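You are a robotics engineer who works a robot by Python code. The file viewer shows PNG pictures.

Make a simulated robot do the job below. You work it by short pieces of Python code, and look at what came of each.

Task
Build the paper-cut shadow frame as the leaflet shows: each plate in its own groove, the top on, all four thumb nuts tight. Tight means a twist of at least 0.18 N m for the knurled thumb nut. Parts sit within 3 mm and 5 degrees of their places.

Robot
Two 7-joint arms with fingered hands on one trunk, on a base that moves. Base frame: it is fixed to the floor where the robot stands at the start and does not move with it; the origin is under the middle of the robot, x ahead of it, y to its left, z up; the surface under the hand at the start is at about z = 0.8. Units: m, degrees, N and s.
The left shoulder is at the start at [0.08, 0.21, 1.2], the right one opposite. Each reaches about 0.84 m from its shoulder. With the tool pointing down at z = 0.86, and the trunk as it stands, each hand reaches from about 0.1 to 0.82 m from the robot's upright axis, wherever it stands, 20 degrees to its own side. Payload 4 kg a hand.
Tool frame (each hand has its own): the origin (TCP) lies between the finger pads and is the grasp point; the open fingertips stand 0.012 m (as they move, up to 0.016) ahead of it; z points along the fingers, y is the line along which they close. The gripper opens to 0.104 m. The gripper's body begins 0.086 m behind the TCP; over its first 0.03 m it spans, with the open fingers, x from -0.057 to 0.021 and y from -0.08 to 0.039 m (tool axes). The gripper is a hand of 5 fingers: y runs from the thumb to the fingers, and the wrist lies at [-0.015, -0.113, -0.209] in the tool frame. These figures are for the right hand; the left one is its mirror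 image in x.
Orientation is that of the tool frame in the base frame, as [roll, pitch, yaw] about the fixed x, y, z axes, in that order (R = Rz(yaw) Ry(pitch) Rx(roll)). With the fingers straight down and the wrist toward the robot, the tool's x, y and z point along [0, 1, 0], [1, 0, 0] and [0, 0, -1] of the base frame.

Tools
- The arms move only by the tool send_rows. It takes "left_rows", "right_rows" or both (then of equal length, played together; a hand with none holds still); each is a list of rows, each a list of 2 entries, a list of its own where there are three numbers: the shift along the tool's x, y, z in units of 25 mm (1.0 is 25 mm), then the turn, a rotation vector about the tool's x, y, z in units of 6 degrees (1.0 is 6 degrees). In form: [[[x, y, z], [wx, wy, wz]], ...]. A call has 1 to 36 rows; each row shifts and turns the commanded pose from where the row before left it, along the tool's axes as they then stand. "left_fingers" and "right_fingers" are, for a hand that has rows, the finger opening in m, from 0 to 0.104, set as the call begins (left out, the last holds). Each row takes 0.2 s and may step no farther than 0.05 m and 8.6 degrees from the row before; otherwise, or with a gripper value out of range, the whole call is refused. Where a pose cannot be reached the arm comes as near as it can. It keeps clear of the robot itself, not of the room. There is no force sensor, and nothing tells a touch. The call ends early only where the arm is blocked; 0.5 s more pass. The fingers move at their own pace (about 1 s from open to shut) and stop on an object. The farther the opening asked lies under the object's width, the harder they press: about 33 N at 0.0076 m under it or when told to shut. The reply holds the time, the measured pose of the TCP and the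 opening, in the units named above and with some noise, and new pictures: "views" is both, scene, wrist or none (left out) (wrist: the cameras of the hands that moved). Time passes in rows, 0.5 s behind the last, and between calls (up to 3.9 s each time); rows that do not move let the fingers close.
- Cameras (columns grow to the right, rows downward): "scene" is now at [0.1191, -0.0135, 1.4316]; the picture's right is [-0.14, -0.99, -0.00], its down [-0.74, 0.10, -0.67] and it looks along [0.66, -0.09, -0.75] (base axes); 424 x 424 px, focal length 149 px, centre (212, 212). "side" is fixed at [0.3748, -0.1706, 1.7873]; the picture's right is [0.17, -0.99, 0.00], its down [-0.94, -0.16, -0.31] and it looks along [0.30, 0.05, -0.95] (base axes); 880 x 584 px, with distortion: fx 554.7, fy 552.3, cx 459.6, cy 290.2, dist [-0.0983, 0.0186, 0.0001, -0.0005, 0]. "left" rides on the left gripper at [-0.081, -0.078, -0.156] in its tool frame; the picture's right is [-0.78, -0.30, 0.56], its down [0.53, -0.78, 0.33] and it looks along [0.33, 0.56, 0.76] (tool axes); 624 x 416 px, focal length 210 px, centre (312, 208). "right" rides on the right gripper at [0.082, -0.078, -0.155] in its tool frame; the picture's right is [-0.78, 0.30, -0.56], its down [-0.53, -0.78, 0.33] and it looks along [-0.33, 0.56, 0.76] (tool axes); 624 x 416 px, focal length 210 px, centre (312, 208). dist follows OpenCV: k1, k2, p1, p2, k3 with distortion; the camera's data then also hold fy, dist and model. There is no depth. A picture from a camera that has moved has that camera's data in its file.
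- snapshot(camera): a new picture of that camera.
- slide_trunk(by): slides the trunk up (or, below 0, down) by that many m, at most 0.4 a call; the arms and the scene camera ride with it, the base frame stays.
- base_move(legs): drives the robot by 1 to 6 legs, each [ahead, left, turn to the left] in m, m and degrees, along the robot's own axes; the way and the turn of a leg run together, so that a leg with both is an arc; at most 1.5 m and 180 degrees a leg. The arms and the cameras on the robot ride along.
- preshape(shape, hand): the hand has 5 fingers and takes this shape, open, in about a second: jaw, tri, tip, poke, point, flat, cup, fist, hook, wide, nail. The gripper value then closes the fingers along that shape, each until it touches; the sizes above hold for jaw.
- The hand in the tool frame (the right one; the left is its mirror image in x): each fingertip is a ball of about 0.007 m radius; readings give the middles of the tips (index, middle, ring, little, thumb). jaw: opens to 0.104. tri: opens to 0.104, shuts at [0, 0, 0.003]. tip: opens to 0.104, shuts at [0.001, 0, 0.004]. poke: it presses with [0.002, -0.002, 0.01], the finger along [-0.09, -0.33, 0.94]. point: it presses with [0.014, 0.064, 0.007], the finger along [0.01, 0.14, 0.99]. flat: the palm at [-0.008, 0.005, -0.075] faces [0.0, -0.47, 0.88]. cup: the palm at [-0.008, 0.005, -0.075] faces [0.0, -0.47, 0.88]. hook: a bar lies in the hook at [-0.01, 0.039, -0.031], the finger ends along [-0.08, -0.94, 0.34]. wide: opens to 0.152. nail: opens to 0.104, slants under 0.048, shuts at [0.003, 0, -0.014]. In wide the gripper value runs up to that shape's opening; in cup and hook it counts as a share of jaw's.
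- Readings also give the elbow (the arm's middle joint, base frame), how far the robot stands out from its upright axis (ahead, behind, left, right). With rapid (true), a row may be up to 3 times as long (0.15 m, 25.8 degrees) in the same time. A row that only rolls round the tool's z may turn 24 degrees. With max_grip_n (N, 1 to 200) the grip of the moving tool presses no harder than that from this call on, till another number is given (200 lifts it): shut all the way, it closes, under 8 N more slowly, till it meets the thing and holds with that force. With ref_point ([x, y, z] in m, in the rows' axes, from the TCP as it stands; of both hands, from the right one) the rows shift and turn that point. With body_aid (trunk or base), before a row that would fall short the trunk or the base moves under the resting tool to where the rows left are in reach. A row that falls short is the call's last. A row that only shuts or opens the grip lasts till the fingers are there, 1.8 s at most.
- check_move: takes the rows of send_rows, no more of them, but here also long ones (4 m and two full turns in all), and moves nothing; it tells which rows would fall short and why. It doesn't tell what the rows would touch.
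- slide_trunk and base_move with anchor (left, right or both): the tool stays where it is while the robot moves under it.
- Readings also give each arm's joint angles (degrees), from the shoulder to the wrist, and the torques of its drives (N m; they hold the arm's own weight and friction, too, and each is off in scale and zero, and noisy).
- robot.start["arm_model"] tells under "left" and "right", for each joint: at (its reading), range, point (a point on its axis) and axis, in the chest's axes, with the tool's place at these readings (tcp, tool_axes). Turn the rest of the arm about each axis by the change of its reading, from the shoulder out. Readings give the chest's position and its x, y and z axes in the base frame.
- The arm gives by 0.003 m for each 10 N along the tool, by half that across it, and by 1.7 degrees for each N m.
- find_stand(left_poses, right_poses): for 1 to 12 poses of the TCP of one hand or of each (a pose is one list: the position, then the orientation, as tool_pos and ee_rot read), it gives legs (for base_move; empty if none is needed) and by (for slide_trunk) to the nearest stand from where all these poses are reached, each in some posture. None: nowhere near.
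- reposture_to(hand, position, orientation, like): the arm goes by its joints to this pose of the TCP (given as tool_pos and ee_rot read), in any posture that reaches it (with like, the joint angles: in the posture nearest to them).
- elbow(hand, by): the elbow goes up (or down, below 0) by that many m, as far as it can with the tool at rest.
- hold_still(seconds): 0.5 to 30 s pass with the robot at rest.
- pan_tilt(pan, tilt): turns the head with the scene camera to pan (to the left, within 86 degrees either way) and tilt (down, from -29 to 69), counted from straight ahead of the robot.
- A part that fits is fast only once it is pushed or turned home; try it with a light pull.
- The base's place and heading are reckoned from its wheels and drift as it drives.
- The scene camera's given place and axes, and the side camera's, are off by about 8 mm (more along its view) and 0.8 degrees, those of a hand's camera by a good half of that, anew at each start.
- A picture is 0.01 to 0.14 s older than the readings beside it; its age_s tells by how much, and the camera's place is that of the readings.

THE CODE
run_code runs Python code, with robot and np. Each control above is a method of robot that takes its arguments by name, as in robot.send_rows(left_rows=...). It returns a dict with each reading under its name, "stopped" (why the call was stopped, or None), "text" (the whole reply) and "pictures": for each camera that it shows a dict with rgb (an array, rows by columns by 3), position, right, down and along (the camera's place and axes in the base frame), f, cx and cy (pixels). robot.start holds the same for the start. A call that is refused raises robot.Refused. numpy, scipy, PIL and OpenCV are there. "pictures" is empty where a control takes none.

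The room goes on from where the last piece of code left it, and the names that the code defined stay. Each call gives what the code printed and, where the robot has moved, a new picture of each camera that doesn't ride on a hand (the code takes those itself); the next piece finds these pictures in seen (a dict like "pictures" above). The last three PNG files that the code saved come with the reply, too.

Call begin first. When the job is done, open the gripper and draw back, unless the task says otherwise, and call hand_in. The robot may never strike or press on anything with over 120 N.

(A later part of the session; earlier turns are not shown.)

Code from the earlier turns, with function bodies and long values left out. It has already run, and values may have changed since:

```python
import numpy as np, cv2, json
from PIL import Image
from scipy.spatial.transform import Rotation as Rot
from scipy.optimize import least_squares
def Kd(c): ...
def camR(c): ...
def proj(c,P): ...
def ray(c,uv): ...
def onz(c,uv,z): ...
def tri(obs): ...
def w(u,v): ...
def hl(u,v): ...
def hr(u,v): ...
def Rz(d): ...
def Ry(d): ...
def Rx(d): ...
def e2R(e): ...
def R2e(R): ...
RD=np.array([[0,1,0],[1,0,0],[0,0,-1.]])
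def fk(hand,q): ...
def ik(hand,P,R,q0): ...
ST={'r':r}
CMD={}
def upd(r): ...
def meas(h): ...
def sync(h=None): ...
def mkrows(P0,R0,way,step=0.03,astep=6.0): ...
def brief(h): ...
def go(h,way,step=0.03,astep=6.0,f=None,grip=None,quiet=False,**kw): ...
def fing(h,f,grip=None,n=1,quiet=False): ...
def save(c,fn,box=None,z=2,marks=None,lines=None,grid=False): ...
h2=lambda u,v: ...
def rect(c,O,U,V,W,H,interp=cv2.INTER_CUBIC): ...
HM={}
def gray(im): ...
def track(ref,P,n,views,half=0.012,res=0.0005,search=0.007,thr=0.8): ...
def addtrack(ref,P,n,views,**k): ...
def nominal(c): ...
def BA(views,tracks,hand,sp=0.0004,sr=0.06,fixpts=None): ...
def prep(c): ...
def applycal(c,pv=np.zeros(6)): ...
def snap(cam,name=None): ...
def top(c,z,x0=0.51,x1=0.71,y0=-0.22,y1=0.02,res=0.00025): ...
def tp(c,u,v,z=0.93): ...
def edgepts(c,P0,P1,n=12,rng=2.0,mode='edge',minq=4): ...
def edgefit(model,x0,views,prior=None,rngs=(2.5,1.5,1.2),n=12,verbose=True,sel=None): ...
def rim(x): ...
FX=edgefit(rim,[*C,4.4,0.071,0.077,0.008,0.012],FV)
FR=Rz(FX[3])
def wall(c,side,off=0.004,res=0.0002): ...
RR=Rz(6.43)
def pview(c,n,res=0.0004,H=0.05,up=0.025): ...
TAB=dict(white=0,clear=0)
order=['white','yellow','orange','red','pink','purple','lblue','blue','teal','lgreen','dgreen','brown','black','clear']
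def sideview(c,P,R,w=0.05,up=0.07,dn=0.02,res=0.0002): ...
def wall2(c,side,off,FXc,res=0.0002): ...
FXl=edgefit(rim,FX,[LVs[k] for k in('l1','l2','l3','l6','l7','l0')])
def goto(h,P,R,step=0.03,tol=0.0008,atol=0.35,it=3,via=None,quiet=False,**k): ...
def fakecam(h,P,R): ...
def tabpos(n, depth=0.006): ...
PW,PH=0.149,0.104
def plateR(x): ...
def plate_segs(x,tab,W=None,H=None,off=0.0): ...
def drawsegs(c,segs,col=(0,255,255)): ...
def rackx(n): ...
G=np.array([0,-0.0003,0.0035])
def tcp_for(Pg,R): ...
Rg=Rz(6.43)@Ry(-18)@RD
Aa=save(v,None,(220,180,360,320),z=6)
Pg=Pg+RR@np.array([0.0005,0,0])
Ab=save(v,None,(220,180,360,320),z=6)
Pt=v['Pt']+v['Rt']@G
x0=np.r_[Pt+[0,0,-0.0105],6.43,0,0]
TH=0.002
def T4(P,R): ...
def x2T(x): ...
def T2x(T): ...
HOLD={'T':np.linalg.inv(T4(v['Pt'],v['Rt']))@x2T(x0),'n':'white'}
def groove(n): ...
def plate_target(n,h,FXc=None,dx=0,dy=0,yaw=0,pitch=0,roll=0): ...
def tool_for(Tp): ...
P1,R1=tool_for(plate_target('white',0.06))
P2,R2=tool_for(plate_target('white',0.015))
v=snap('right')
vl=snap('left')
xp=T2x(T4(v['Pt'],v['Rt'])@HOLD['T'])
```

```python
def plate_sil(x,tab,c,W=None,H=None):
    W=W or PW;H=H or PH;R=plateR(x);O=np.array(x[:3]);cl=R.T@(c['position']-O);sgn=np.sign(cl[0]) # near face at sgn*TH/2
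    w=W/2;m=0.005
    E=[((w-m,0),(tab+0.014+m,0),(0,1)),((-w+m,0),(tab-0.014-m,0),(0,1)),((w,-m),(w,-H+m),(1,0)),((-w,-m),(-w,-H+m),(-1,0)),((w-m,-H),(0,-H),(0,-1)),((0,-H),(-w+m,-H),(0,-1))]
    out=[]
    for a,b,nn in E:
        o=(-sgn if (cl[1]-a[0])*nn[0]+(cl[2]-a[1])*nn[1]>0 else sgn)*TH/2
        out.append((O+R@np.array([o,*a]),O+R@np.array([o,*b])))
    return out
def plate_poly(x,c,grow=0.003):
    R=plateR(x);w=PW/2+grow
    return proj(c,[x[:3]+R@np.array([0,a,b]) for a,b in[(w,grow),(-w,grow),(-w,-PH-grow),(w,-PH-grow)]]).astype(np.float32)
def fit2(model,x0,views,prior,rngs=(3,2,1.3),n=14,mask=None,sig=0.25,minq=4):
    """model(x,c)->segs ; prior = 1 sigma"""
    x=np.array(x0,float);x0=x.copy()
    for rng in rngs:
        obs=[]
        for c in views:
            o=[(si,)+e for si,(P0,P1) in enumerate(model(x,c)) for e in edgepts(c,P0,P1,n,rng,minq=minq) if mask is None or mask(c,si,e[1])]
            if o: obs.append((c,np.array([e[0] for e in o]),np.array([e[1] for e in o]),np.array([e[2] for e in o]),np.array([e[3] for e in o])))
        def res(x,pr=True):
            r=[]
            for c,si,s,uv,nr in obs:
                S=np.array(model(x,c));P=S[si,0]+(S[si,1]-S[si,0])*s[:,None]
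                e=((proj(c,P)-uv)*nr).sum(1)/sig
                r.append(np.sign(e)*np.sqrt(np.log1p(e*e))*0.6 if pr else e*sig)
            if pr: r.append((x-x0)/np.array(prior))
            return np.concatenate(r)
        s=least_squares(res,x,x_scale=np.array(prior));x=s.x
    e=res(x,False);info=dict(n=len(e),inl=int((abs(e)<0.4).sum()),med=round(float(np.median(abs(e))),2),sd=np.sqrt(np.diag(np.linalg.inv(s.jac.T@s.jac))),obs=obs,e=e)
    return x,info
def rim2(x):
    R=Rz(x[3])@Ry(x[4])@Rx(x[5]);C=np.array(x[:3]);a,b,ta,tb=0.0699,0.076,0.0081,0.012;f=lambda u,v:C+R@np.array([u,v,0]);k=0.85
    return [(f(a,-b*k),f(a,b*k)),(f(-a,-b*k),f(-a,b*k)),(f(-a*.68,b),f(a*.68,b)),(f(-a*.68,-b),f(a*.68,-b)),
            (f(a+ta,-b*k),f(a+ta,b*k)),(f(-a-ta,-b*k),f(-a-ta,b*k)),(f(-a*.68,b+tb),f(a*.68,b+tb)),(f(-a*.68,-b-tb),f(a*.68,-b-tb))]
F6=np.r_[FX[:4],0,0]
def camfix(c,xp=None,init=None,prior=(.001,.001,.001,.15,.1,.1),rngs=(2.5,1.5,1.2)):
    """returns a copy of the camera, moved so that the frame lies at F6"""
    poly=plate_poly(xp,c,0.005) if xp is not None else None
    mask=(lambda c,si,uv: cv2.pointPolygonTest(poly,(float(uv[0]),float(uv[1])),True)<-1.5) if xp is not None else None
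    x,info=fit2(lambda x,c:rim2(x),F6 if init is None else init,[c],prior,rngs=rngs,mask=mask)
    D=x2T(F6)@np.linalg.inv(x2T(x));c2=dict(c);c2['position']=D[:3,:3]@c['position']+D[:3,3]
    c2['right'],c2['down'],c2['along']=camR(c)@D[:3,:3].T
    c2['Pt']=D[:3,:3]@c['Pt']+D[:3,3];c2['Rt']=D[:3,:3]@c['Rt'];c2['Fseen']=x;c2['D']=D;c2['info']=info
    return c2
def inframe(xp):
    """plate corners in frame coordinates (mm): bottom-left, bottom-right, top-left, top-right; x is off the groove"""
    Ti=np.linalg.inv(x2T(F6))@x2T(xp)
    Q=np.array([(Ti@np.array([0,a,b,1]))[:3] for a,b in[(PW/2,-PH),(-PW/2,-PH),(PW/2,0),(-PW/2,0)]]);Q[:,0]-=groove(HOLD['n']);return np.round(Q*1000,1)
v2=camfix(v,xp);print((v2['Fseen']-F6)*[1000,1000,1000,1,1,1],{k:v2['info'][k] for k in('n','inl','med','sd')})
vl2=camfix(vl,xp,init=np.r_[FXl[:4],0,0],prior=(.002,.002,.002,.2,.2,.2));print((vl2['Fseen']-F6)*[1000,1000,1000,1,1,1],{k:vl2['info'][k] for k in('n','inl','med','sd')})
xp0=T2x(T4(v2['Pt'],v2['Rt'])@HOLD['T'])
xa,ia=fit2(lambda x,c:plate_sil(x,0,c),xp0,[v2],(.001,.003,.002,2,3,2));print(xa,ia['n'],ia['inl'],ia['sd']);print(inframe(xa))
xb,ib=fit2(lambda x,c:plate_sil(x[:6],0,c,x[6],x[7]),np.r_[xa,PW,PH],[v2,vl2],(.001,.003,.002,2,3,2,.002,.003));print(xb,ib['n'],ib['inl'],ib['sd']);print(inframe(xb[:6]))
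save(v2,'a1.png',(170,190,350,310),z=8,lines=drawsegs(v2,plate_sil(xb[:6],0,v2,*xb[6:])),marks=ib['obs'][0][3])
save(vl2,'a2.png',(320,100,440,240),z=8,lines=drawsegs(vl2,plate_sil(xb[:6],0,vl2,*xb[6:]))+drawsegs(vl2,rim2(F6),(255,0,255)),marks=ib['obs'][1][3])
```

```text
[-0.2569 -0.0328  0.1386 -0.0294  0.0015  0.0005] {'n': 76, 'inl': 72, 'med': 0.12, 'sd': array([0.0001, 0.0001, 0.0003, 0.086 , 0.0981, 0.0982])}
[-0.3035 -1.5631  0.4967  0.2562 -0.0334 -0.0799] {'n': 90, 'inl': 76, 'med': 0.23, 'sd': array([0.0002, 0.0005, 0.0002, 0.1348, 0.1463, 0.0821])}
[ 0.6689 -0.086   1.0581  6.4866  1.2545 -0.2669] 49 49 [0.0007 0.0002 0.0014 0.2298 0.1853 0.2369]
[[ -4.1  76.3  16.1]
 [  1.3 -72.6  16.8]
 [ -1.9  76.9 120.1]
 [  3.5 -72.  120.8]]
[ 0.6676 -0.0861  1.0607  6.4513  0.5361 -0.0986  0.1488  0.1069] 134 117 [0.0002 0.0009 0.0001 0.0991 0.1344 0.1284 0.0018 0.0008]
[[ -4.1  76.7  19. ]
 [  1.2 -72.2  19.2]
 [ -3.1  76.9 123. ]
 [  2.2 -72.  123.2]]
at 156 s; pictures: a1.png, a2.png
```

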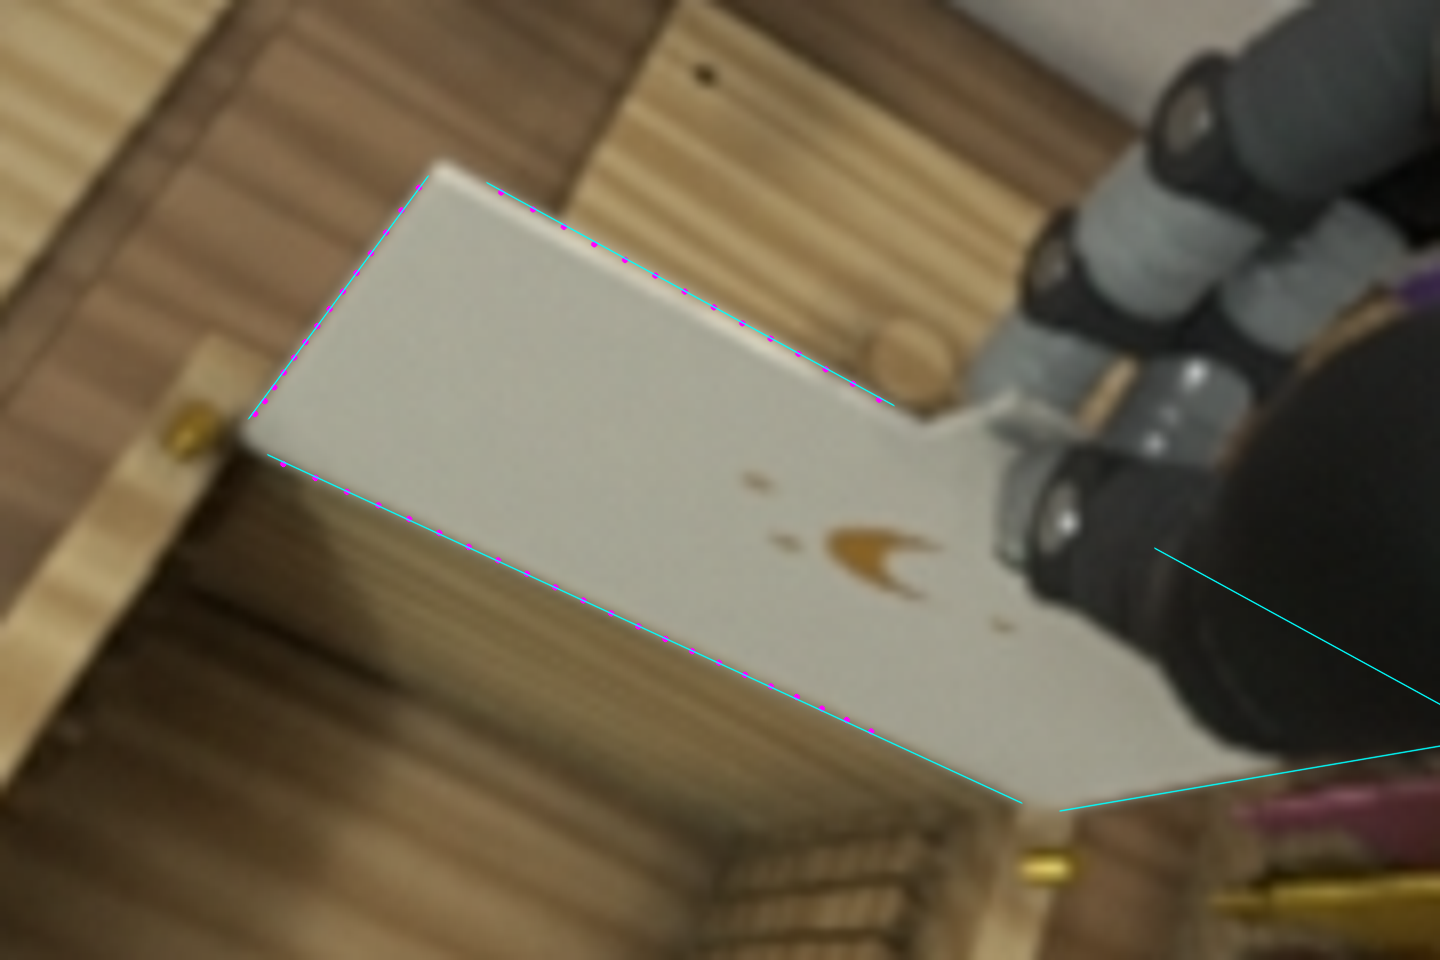

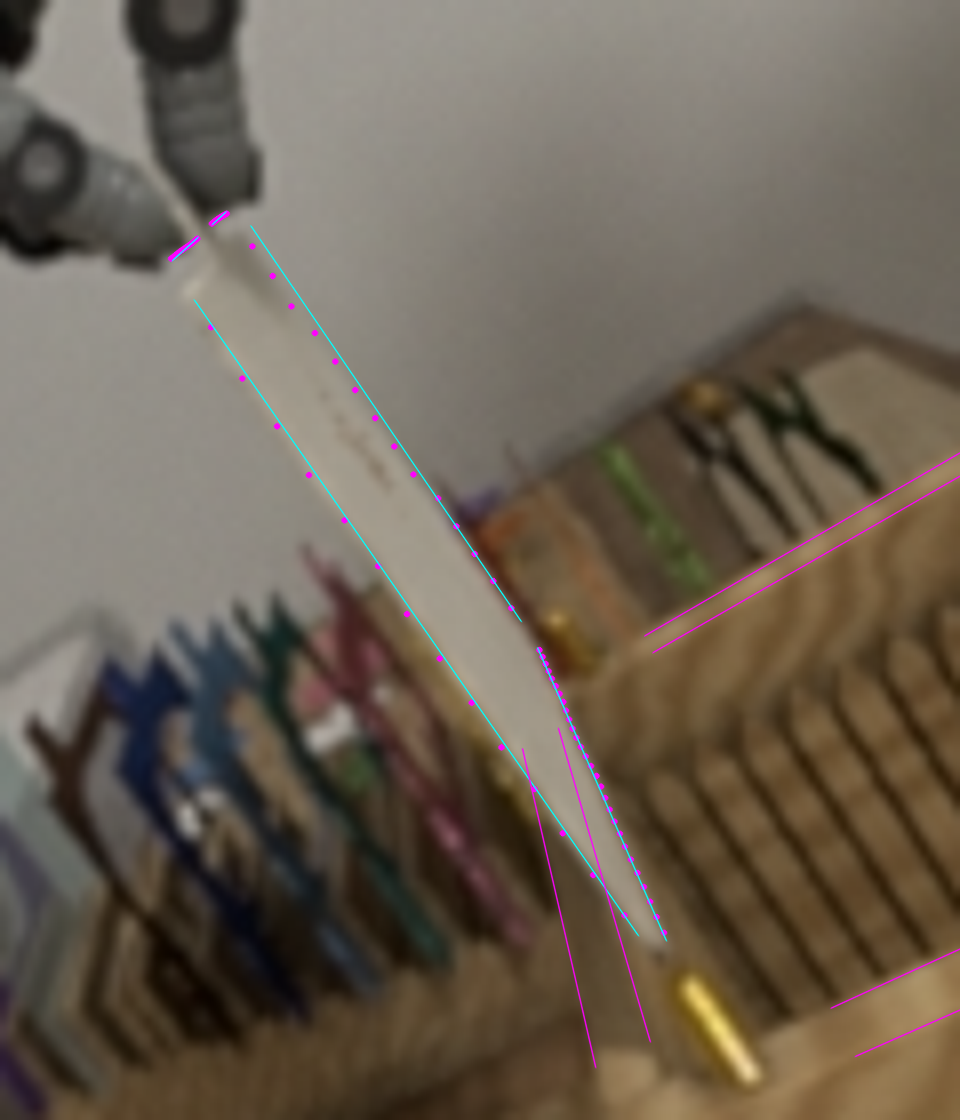

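```python
m=np.ones((416,624),np.uint8);cv2.fillPoly(m,[np.array([(287,240),(293,218),(309,196),(345,168),(385,165),(440,195),(520,250),(624,265),(624,416),(425,416),(420,365),(385,335),(373,288),(332,290),(319,286),(311,276),(296,267),(290,258)])],0);HM['right']=m
xa,ia=fit2(lambda x,c:plate_sil(x,0,c),xp0,[v2],(.001,.003,.002,2,3,2));print(xa,ia['n'],ia['inl'],ia['sd']);print(inframe(xa))
xb,ib=fit2(lambda x,c:plate_sil(x[:6],0,c,x[6],x[7]),np.r_[xa,PW,PH],[v2,vl2],(.001,.003,.002,2,3,2,.002,.003),mask=lambda c,si,uv:c is v2 or si>1);print(xb,ib['n'],ib['inl'],ib['sd']);print(inframe(xb[:6]))
print('in tool',T2x(T4(np.zeros(3),RD)@np.linalg.inv(T4(v2['Pt'],v2['Rt']))@x2T(xb[:6])))
save(v2,'a1.png',(170,190,380,310),z=7,lines=drawsegs(v2,plate_sil(xb[:6],0,v2,*xb[6:])),marks=ib['obs'][0][3])
save(vl2,'a2.png',(320,100,440,240),z=8,lines=drawsegs(vl2,plate_sil(xb[:6],0,vl2,*xb[6:]))+drawsegs(vl2,rim2(F6),(255,0,255)),marks=ib['obs'][1][3])
```

```text
[ 0.6689 -0.086   1.0581  6.4658  1.2436 -0.2667] 62 62 [0.0004 0.0002 0.0009 0.1555 0.1312 0.2219]
[[ -4.1  76.3  16.1]
 [  1.2 -72.6  16.8]
 [ -1.9  76.9 120.1]
 [  3.5 -72.  120.8]]
[ 0.6689 -0.086   1.0581  6.5115  1.328  -0.207   0.149   0.1037] 118 110 [0.0003 0.0004 0.0006 0.0902 0.2235 0.2226 0.0006 0.0011]
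[[ -4.3  76.4  16.2]
 [  1.2 -72.5  16.7]
 [ -1.9  76.9 120.2]
 [  3.6 -72.  120.7]]
in tool [-0.0004  0.0014 -0.0131  2.1037  4.7021  0.0068]
at 156 s; pictures: a1.png, a2.png
```

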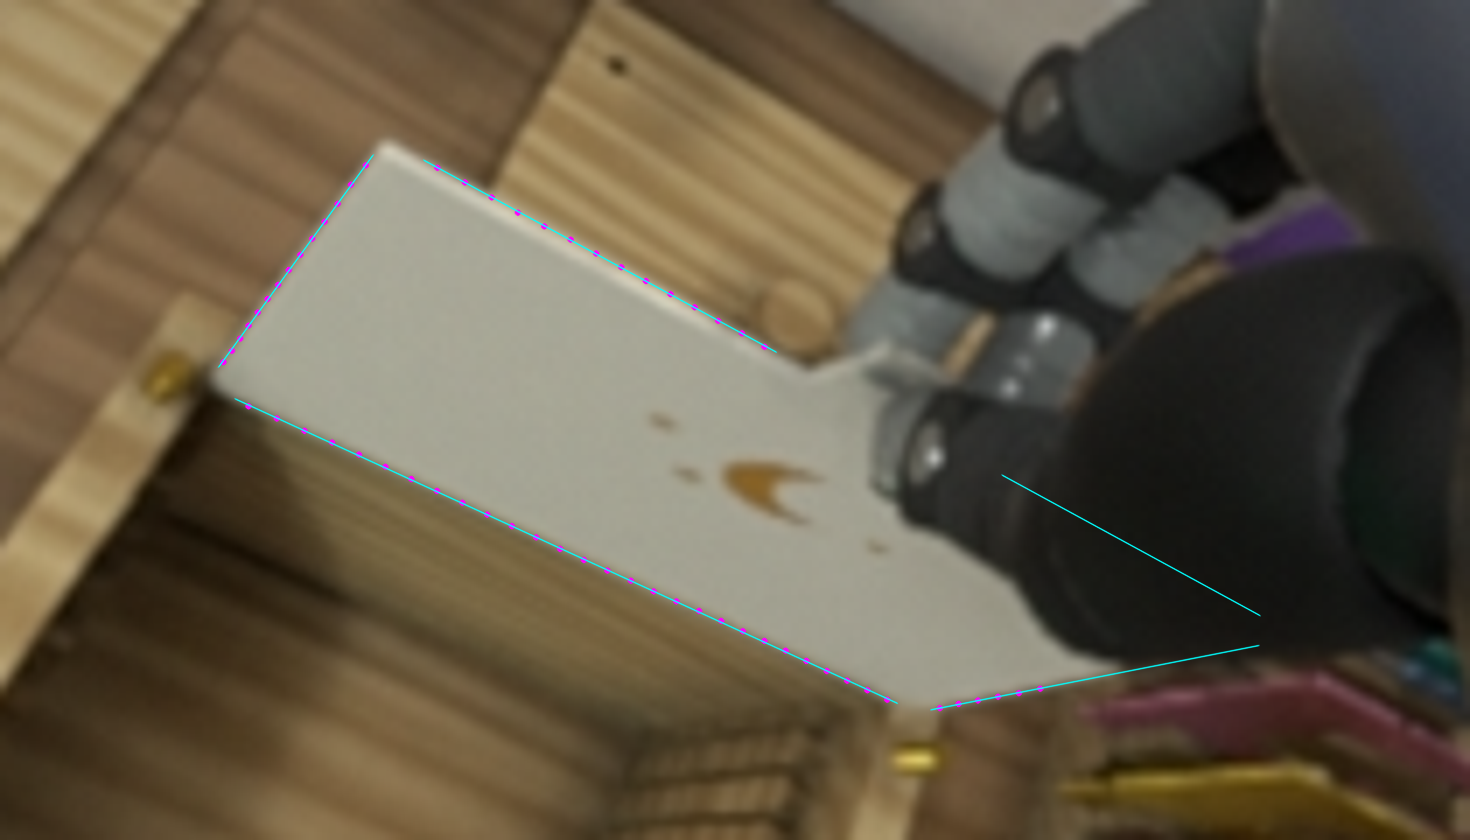

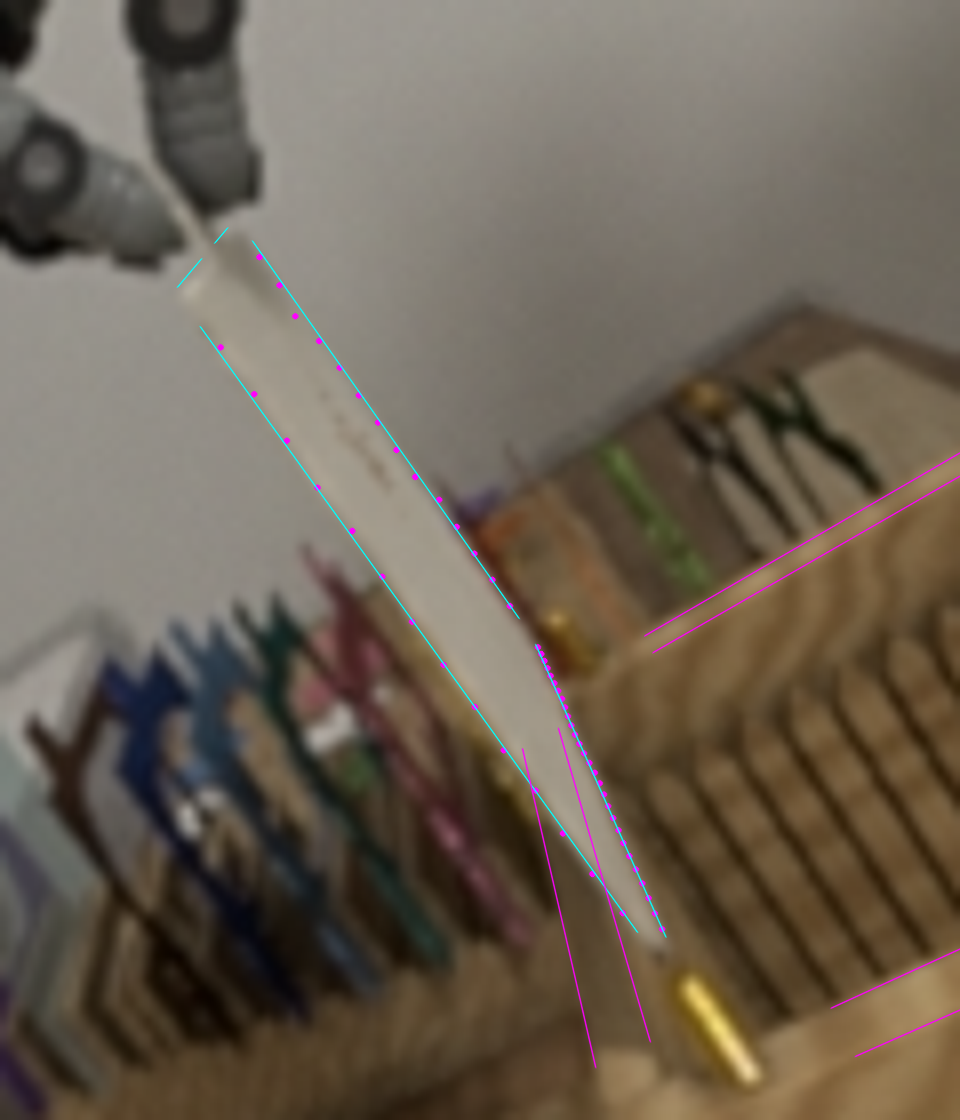

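```python
LAST={}
def look(fitplate=True,rngs=(3,2,1.3),prior=(.001,.002,.0015,1.5,2,1.5),pr=True,minq=4):
    v=snap('right');n=HOLD['n']
    xp=T2x(T4(v['Pt'],v['Rt'])@HOLD['T'])
    v2=camfix(v,xp);xp0=T2x(T4(v2['Pt'],v2['Rt'])@HOLD['T'])
    h=inframe(xp0)[:2,2].mean()/1000
    if h>-0.012: mask=None
    else:
        def mask(c,si,uv):   # only the part of the outline that is over the ribs
            if si>3: return False
            if si<2: return True
            R=plateR(xp0);d=ray(c,uv);P=c['position']+d*((xp0[:3]-c['position'])@R[:,0])/(d@R[:,0]);return P[2]>F6[2]+0.002
    xa,ia=fit2(lambda x,c:plate_sil(x,TAB[n],c),xp0,[v2],prior,rngs=rngs,mask=mask,minq=minq)
    dch=inframe(xa)-inframe(xp0)
    if fitplate: HOLD['T']=np.linalg.inv(T4(v2['Pt'],v2['Rt']))@x2T(xa)
    else: xa_used=xp0
    LAST.update(v=v2,xp=xa,info=ia,Q=inframe(xa),dch=dch,Qpred=inframe(xp0))
    if pr: print(n,'corners',inframe(xa).tolist(),'chg',np.abs(dch).max(0).round(1),'fit',ia['inl'],ia['n'],'| frame',np.round((v2['Fseen']-F6)[:4]*[1000,1000,1000,1],1),v2['info']['inl'],v2['info']['n'])
    return v2
def moveplate(h,step=0.006,**k):
    v2=LAST['v'];CMD['right']=(v2['Pt'],v2['Rt'])
    P,R=tool_for(plate_target(HOLD['n'],h,**k));go('right',[(P,R)],step=step,astep=2,quiet=True)
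def showlast(fn='a1.png',box=(130,150,400,370),z=4):
    v2=LAST['v'];return save(v2,fn,box,z=z,lines=drawsegs(v2,plate_sil(LAST['xp'],TAB[HOLD['n']],v2))+drawsegs(v2,rim2(F6),(255,0,255)))
look()
for i in range(5):
    moveplate(0.005);look()
    Q=LAST['Q']
    if abs(Q[:2,1].mean())<0.5 and abs(Q[:2,0]).max()<1.2: break
showlast()
```

```text
white corners [[-4.0, 76.3, 16.0], [1.3, -72.6, 16.7], [-1.8, 76.9, 119.9], [3.5, -72.0, 120.7]] chg [3.1 1.5 1. ] fit 62 62 | frame [-0.3 -0.   0.2 -0. ] 74 77
white corners [[0.1, 75.5, 6.7], [0.2, -73.5, 6.1], [-0.7, 75.0, 110.7], [-0.7, -74.0, 110.1]] chg [0.1 0.3 0.3] fit 62 62 | frame [-1.1  0.1 -1.5 -0. ] 65 69
white corners [[-0.2, 72.7, 3.4], [0.4, -76.3, 5.7], [-0.1, 74.3, 107.4], [0.5, -74.7, 109.7]] chg [0.6 2.3 1.6] fit 62 62 | frame [-0.3  0.8 -1.3 -0. ] 66 69
white corners [[0.6, 74.7, 4.6], [0.3, -74.3, 4.7], [0.5, 74.8, 108.6], [0.3, -74.2, 108.7]] chg [0.1 0.1 0.1] fit 62 62 | frame [-0.2  0.5 -0.8 -0. ] 64 67
at 158 s; pictures: scene, side, a1.png
```

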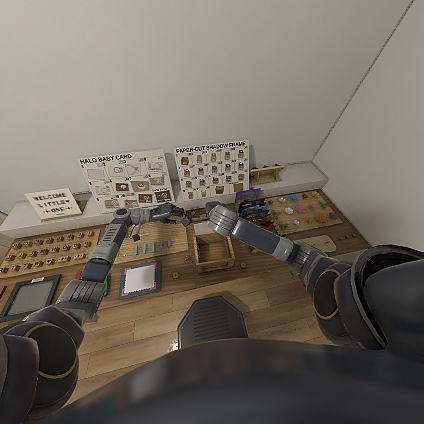

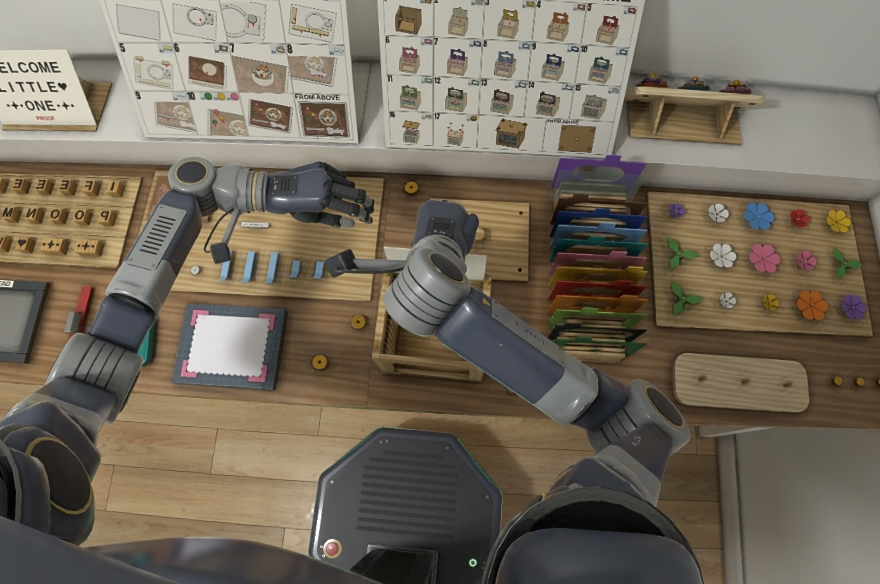

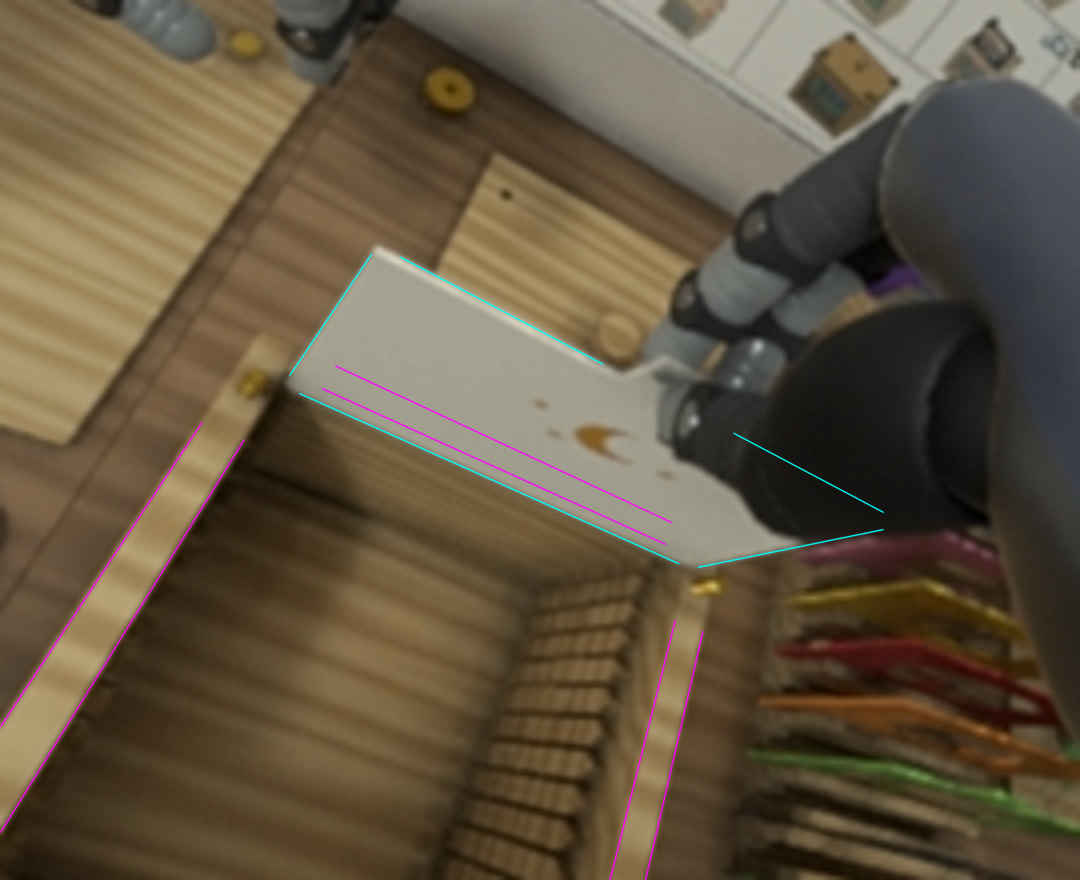

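```python
moveplate(-0.008,step=0.004);look()
assert abs(LAST['dch'][:,2]).max()<2.5
moveplate(-0.034,step=0.005);look(fitplate=False);showlast()
vl=snap('left');save(vl,'a2.png',(320,100,520,260),z=6)
```

```text
white corners [[0.1, 74.5, -7.1], [-0.2, -74.5, -7.0], [0.1, 74.6, 96.9], [-0.2, -74.4, 97.0]] chg [0.1 0.  0.2] fit 61 62 | frame [-0.7  0.4 -1.  -0.1] 63 63
white corners [[0.4, 76.0, -33.9], [0.9, -72.9, -36.6], [-0.5, 74.1, 70.1], [0.0, -74.9, 67.3]] chg [1.2 2.5 1.7] fit 24 25 | frame [-1.1  0.5 -0.3 -0. ] 58 58
at 160 s; pictures: scene, side, a1.png, a2.png
```

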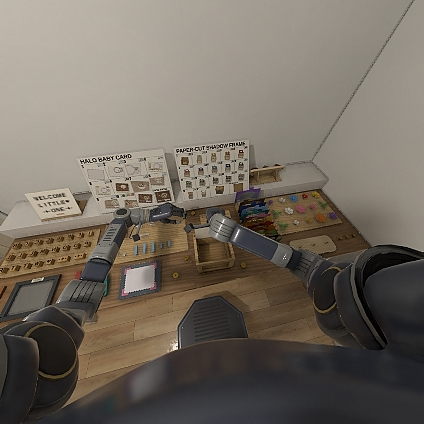

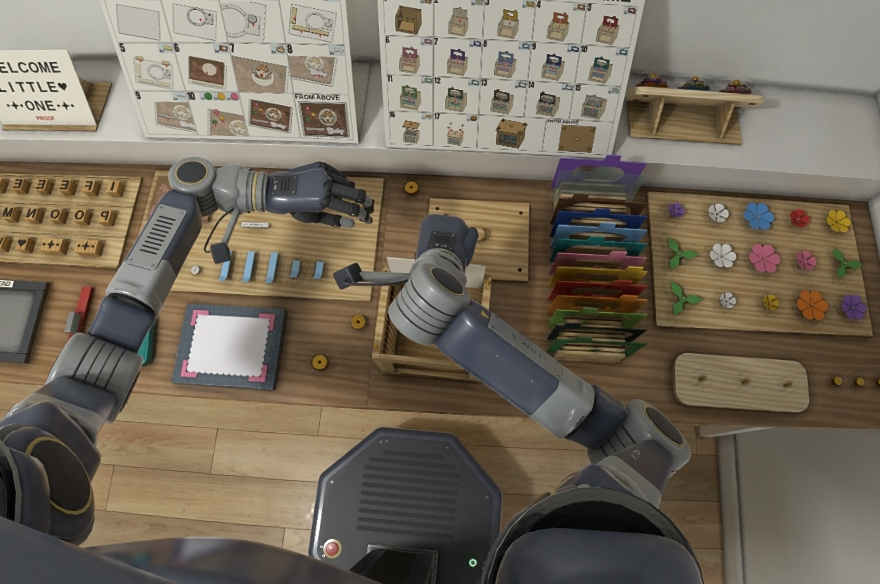

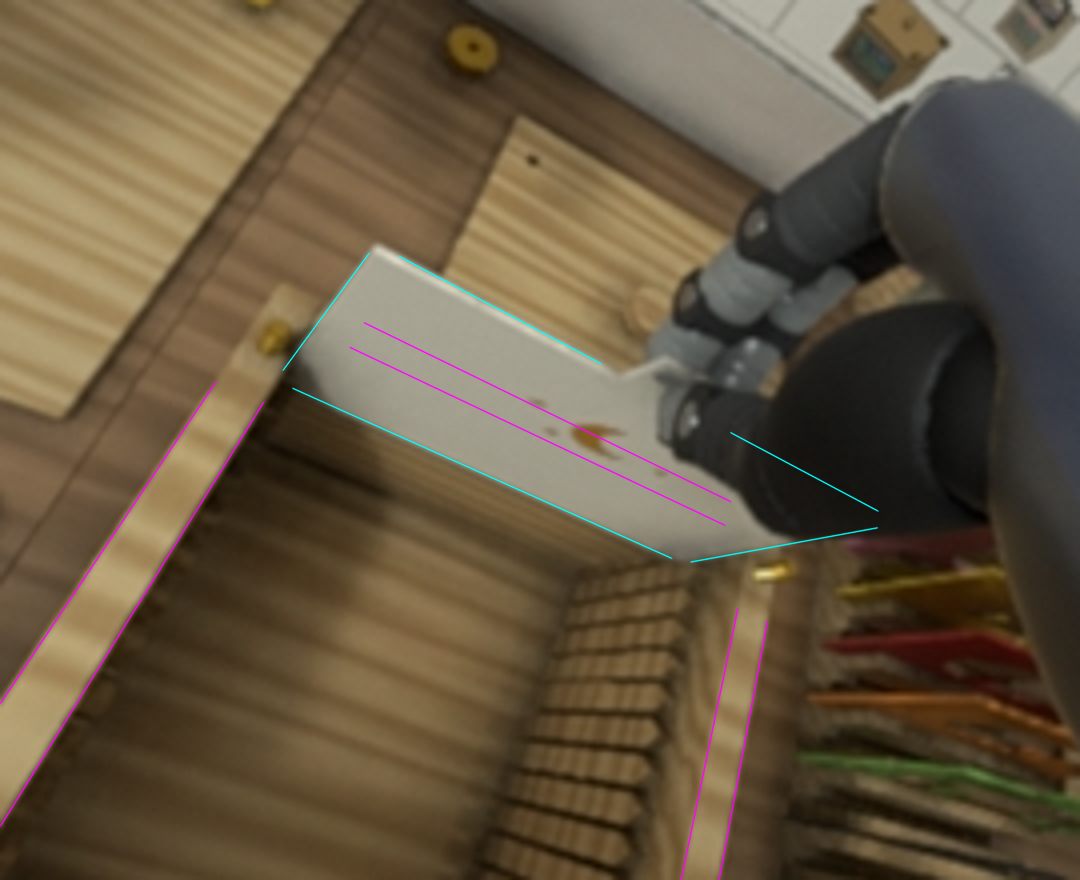

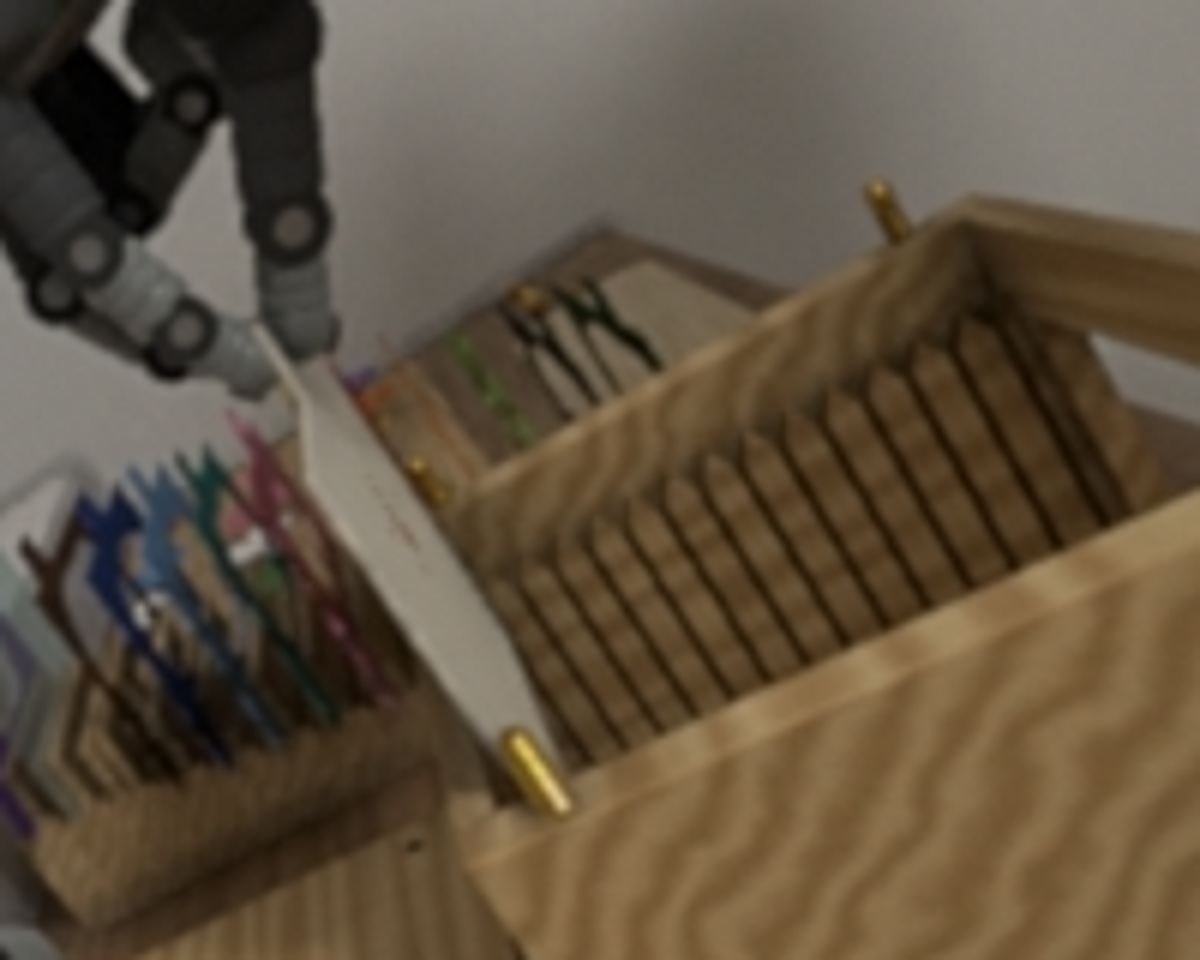

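```python
moveplate(-0.07,step=0.008);look(fitplate=False)
assert abs(LAST['dch'][2:,2]).max()<3.5
moveplate(-0.102,step=0.006);look(fitplate=False);showlast()
v2=LAST['v'];print('tips z over rim',((v2['Pt']+v2['tips']@v2['Rt'].T)[[0,1,4],2]-F6[2])*1000)
vl=snap('left');save(vl,'a2.png',(320,100,520,260),z=6)
```

```text
white corners [[-0.8, 75.4, -70.8], [-0.9, -73.6, -70.7], [-0.5, 75.5, 33.2], [-0.6, -73.5, 33.3]] chg [0.8 0.6 0.3] fit 18 18 | frame [ 0.  -0.3 -0.6 -0. ] 53 55
white corners [[0.6, 75.1, -101.5], [-0.3, -73.9, -102.4], [0.6, 74.5, 2.5], [-0.2, -74.5, 1.6]] chg [0.8 0.3 0.6] fit 14 14 | frame [ 0.3  0.2 -0.5 -0.1] 61 64
tips z over rim [12.5097 12.5569 11.1969]
at 163 s; pictures: scene, side, a1.png, a2.png
```

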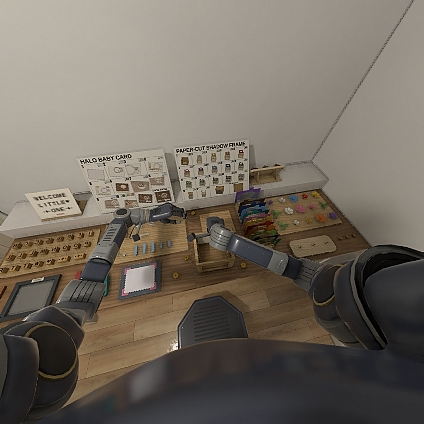

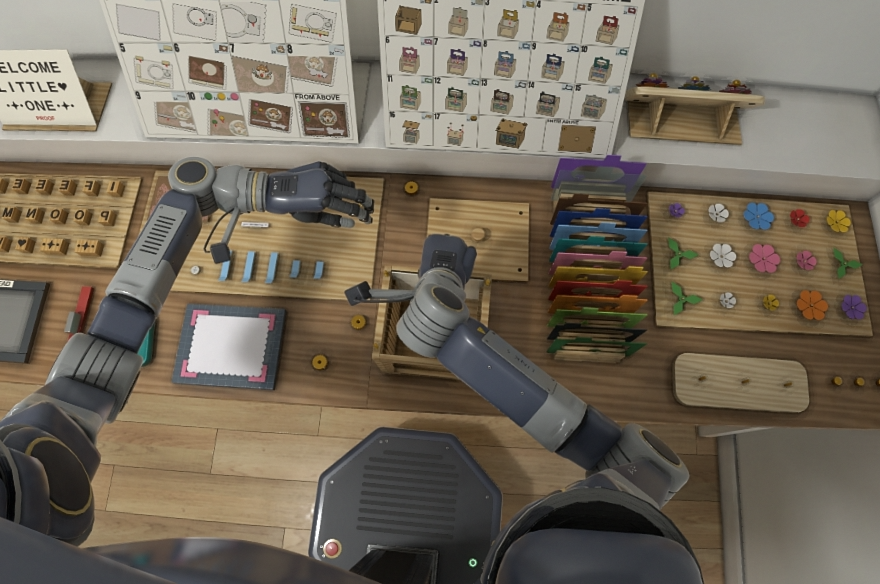

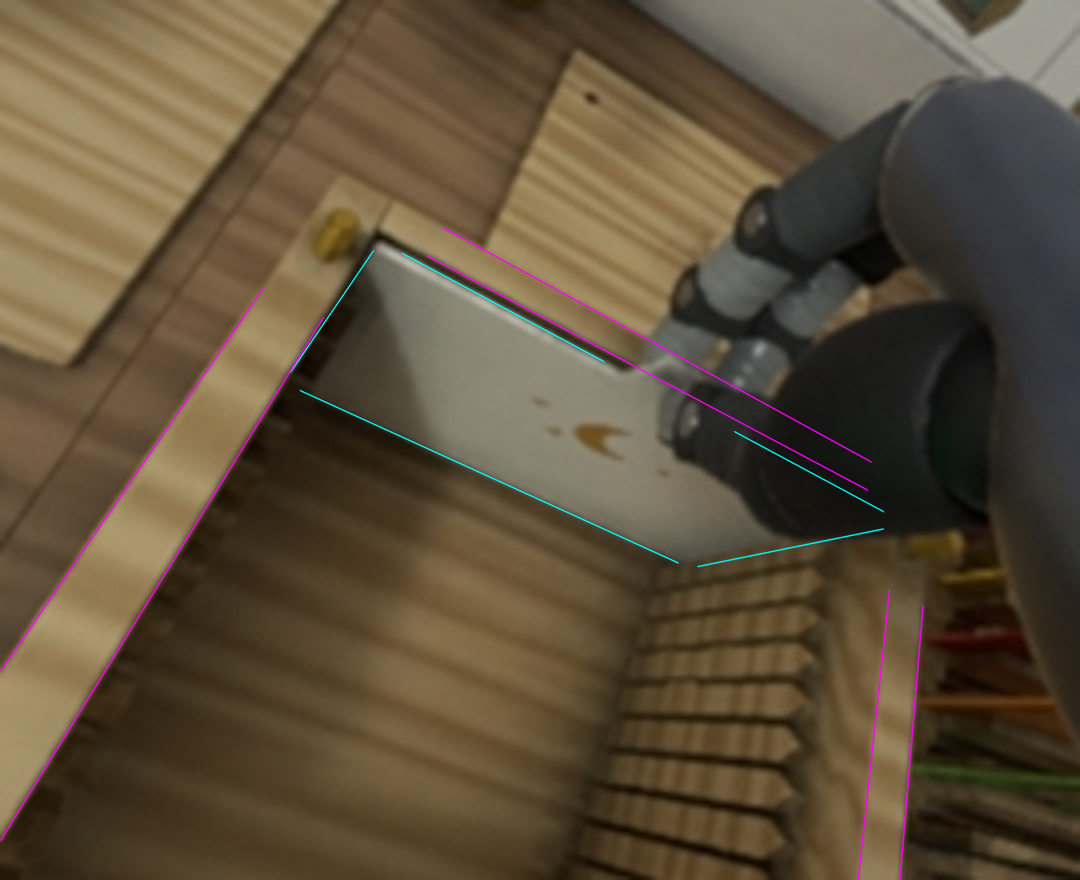

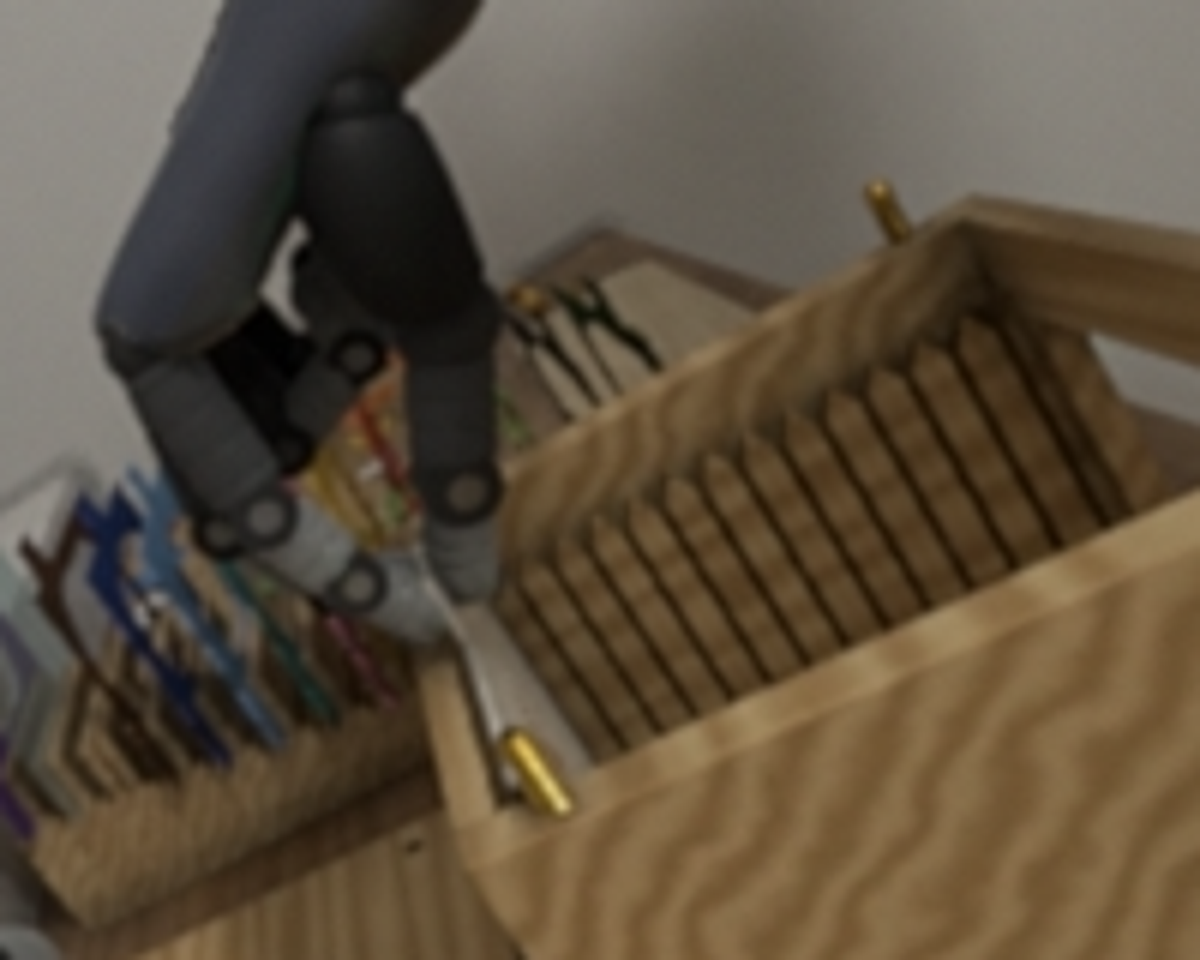

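```python
def seated_x(n,dz=-0.122): return T2x(plate_target(n,dz))
def release():
    fing('right',0.012,n=2,quiet=True)
    P,R=CMD['right'];go('right',[(P+[0,0,0.012],R,0.006),(P+FR@np.array([-0.01,0,0.05]),R,0.015)],quiet=True)
def checkseat(n,fn='a1.png'):
    v=snap('right');v2=camfix(v);x=seated_x(n)
    ls=drawsegs(v2,plate_segs(x,TAB[n],off=0.001)[:5])+drawsegs(v2,rim2(F6),(255,0,255))
    uv=proj(v2,[x2T(x)[:3,3]+FR@np.array([0,a,0]) for a in(.09,-.09)]+[x2T(x)[:3,3]+FR@np.array([0,a,-0.11]) for a in(.08,-.08)])
    lo=uv.min(0)-25;hi=uv.max(0)+25
    print('frame',np.round((v2['Fseen']-F6)[:4]*[1000,1000,1000,1],1),v2['info']['inl'],v2['info']['n'])
    LAST['seat']=v2
    return save(v2,fn,(*lo,*hi),z=5,lines=ls)
moveplate(-0.104);release();checkseat('white')
vl=snap('left');save(vl,'a2.png',(320,100,520,260),z=6)
```

```text
frame [-0.2 -0.3 -1.  -0. ] 75 79
at 167 s; pictures: scene, side, a1.png, a2.png
```

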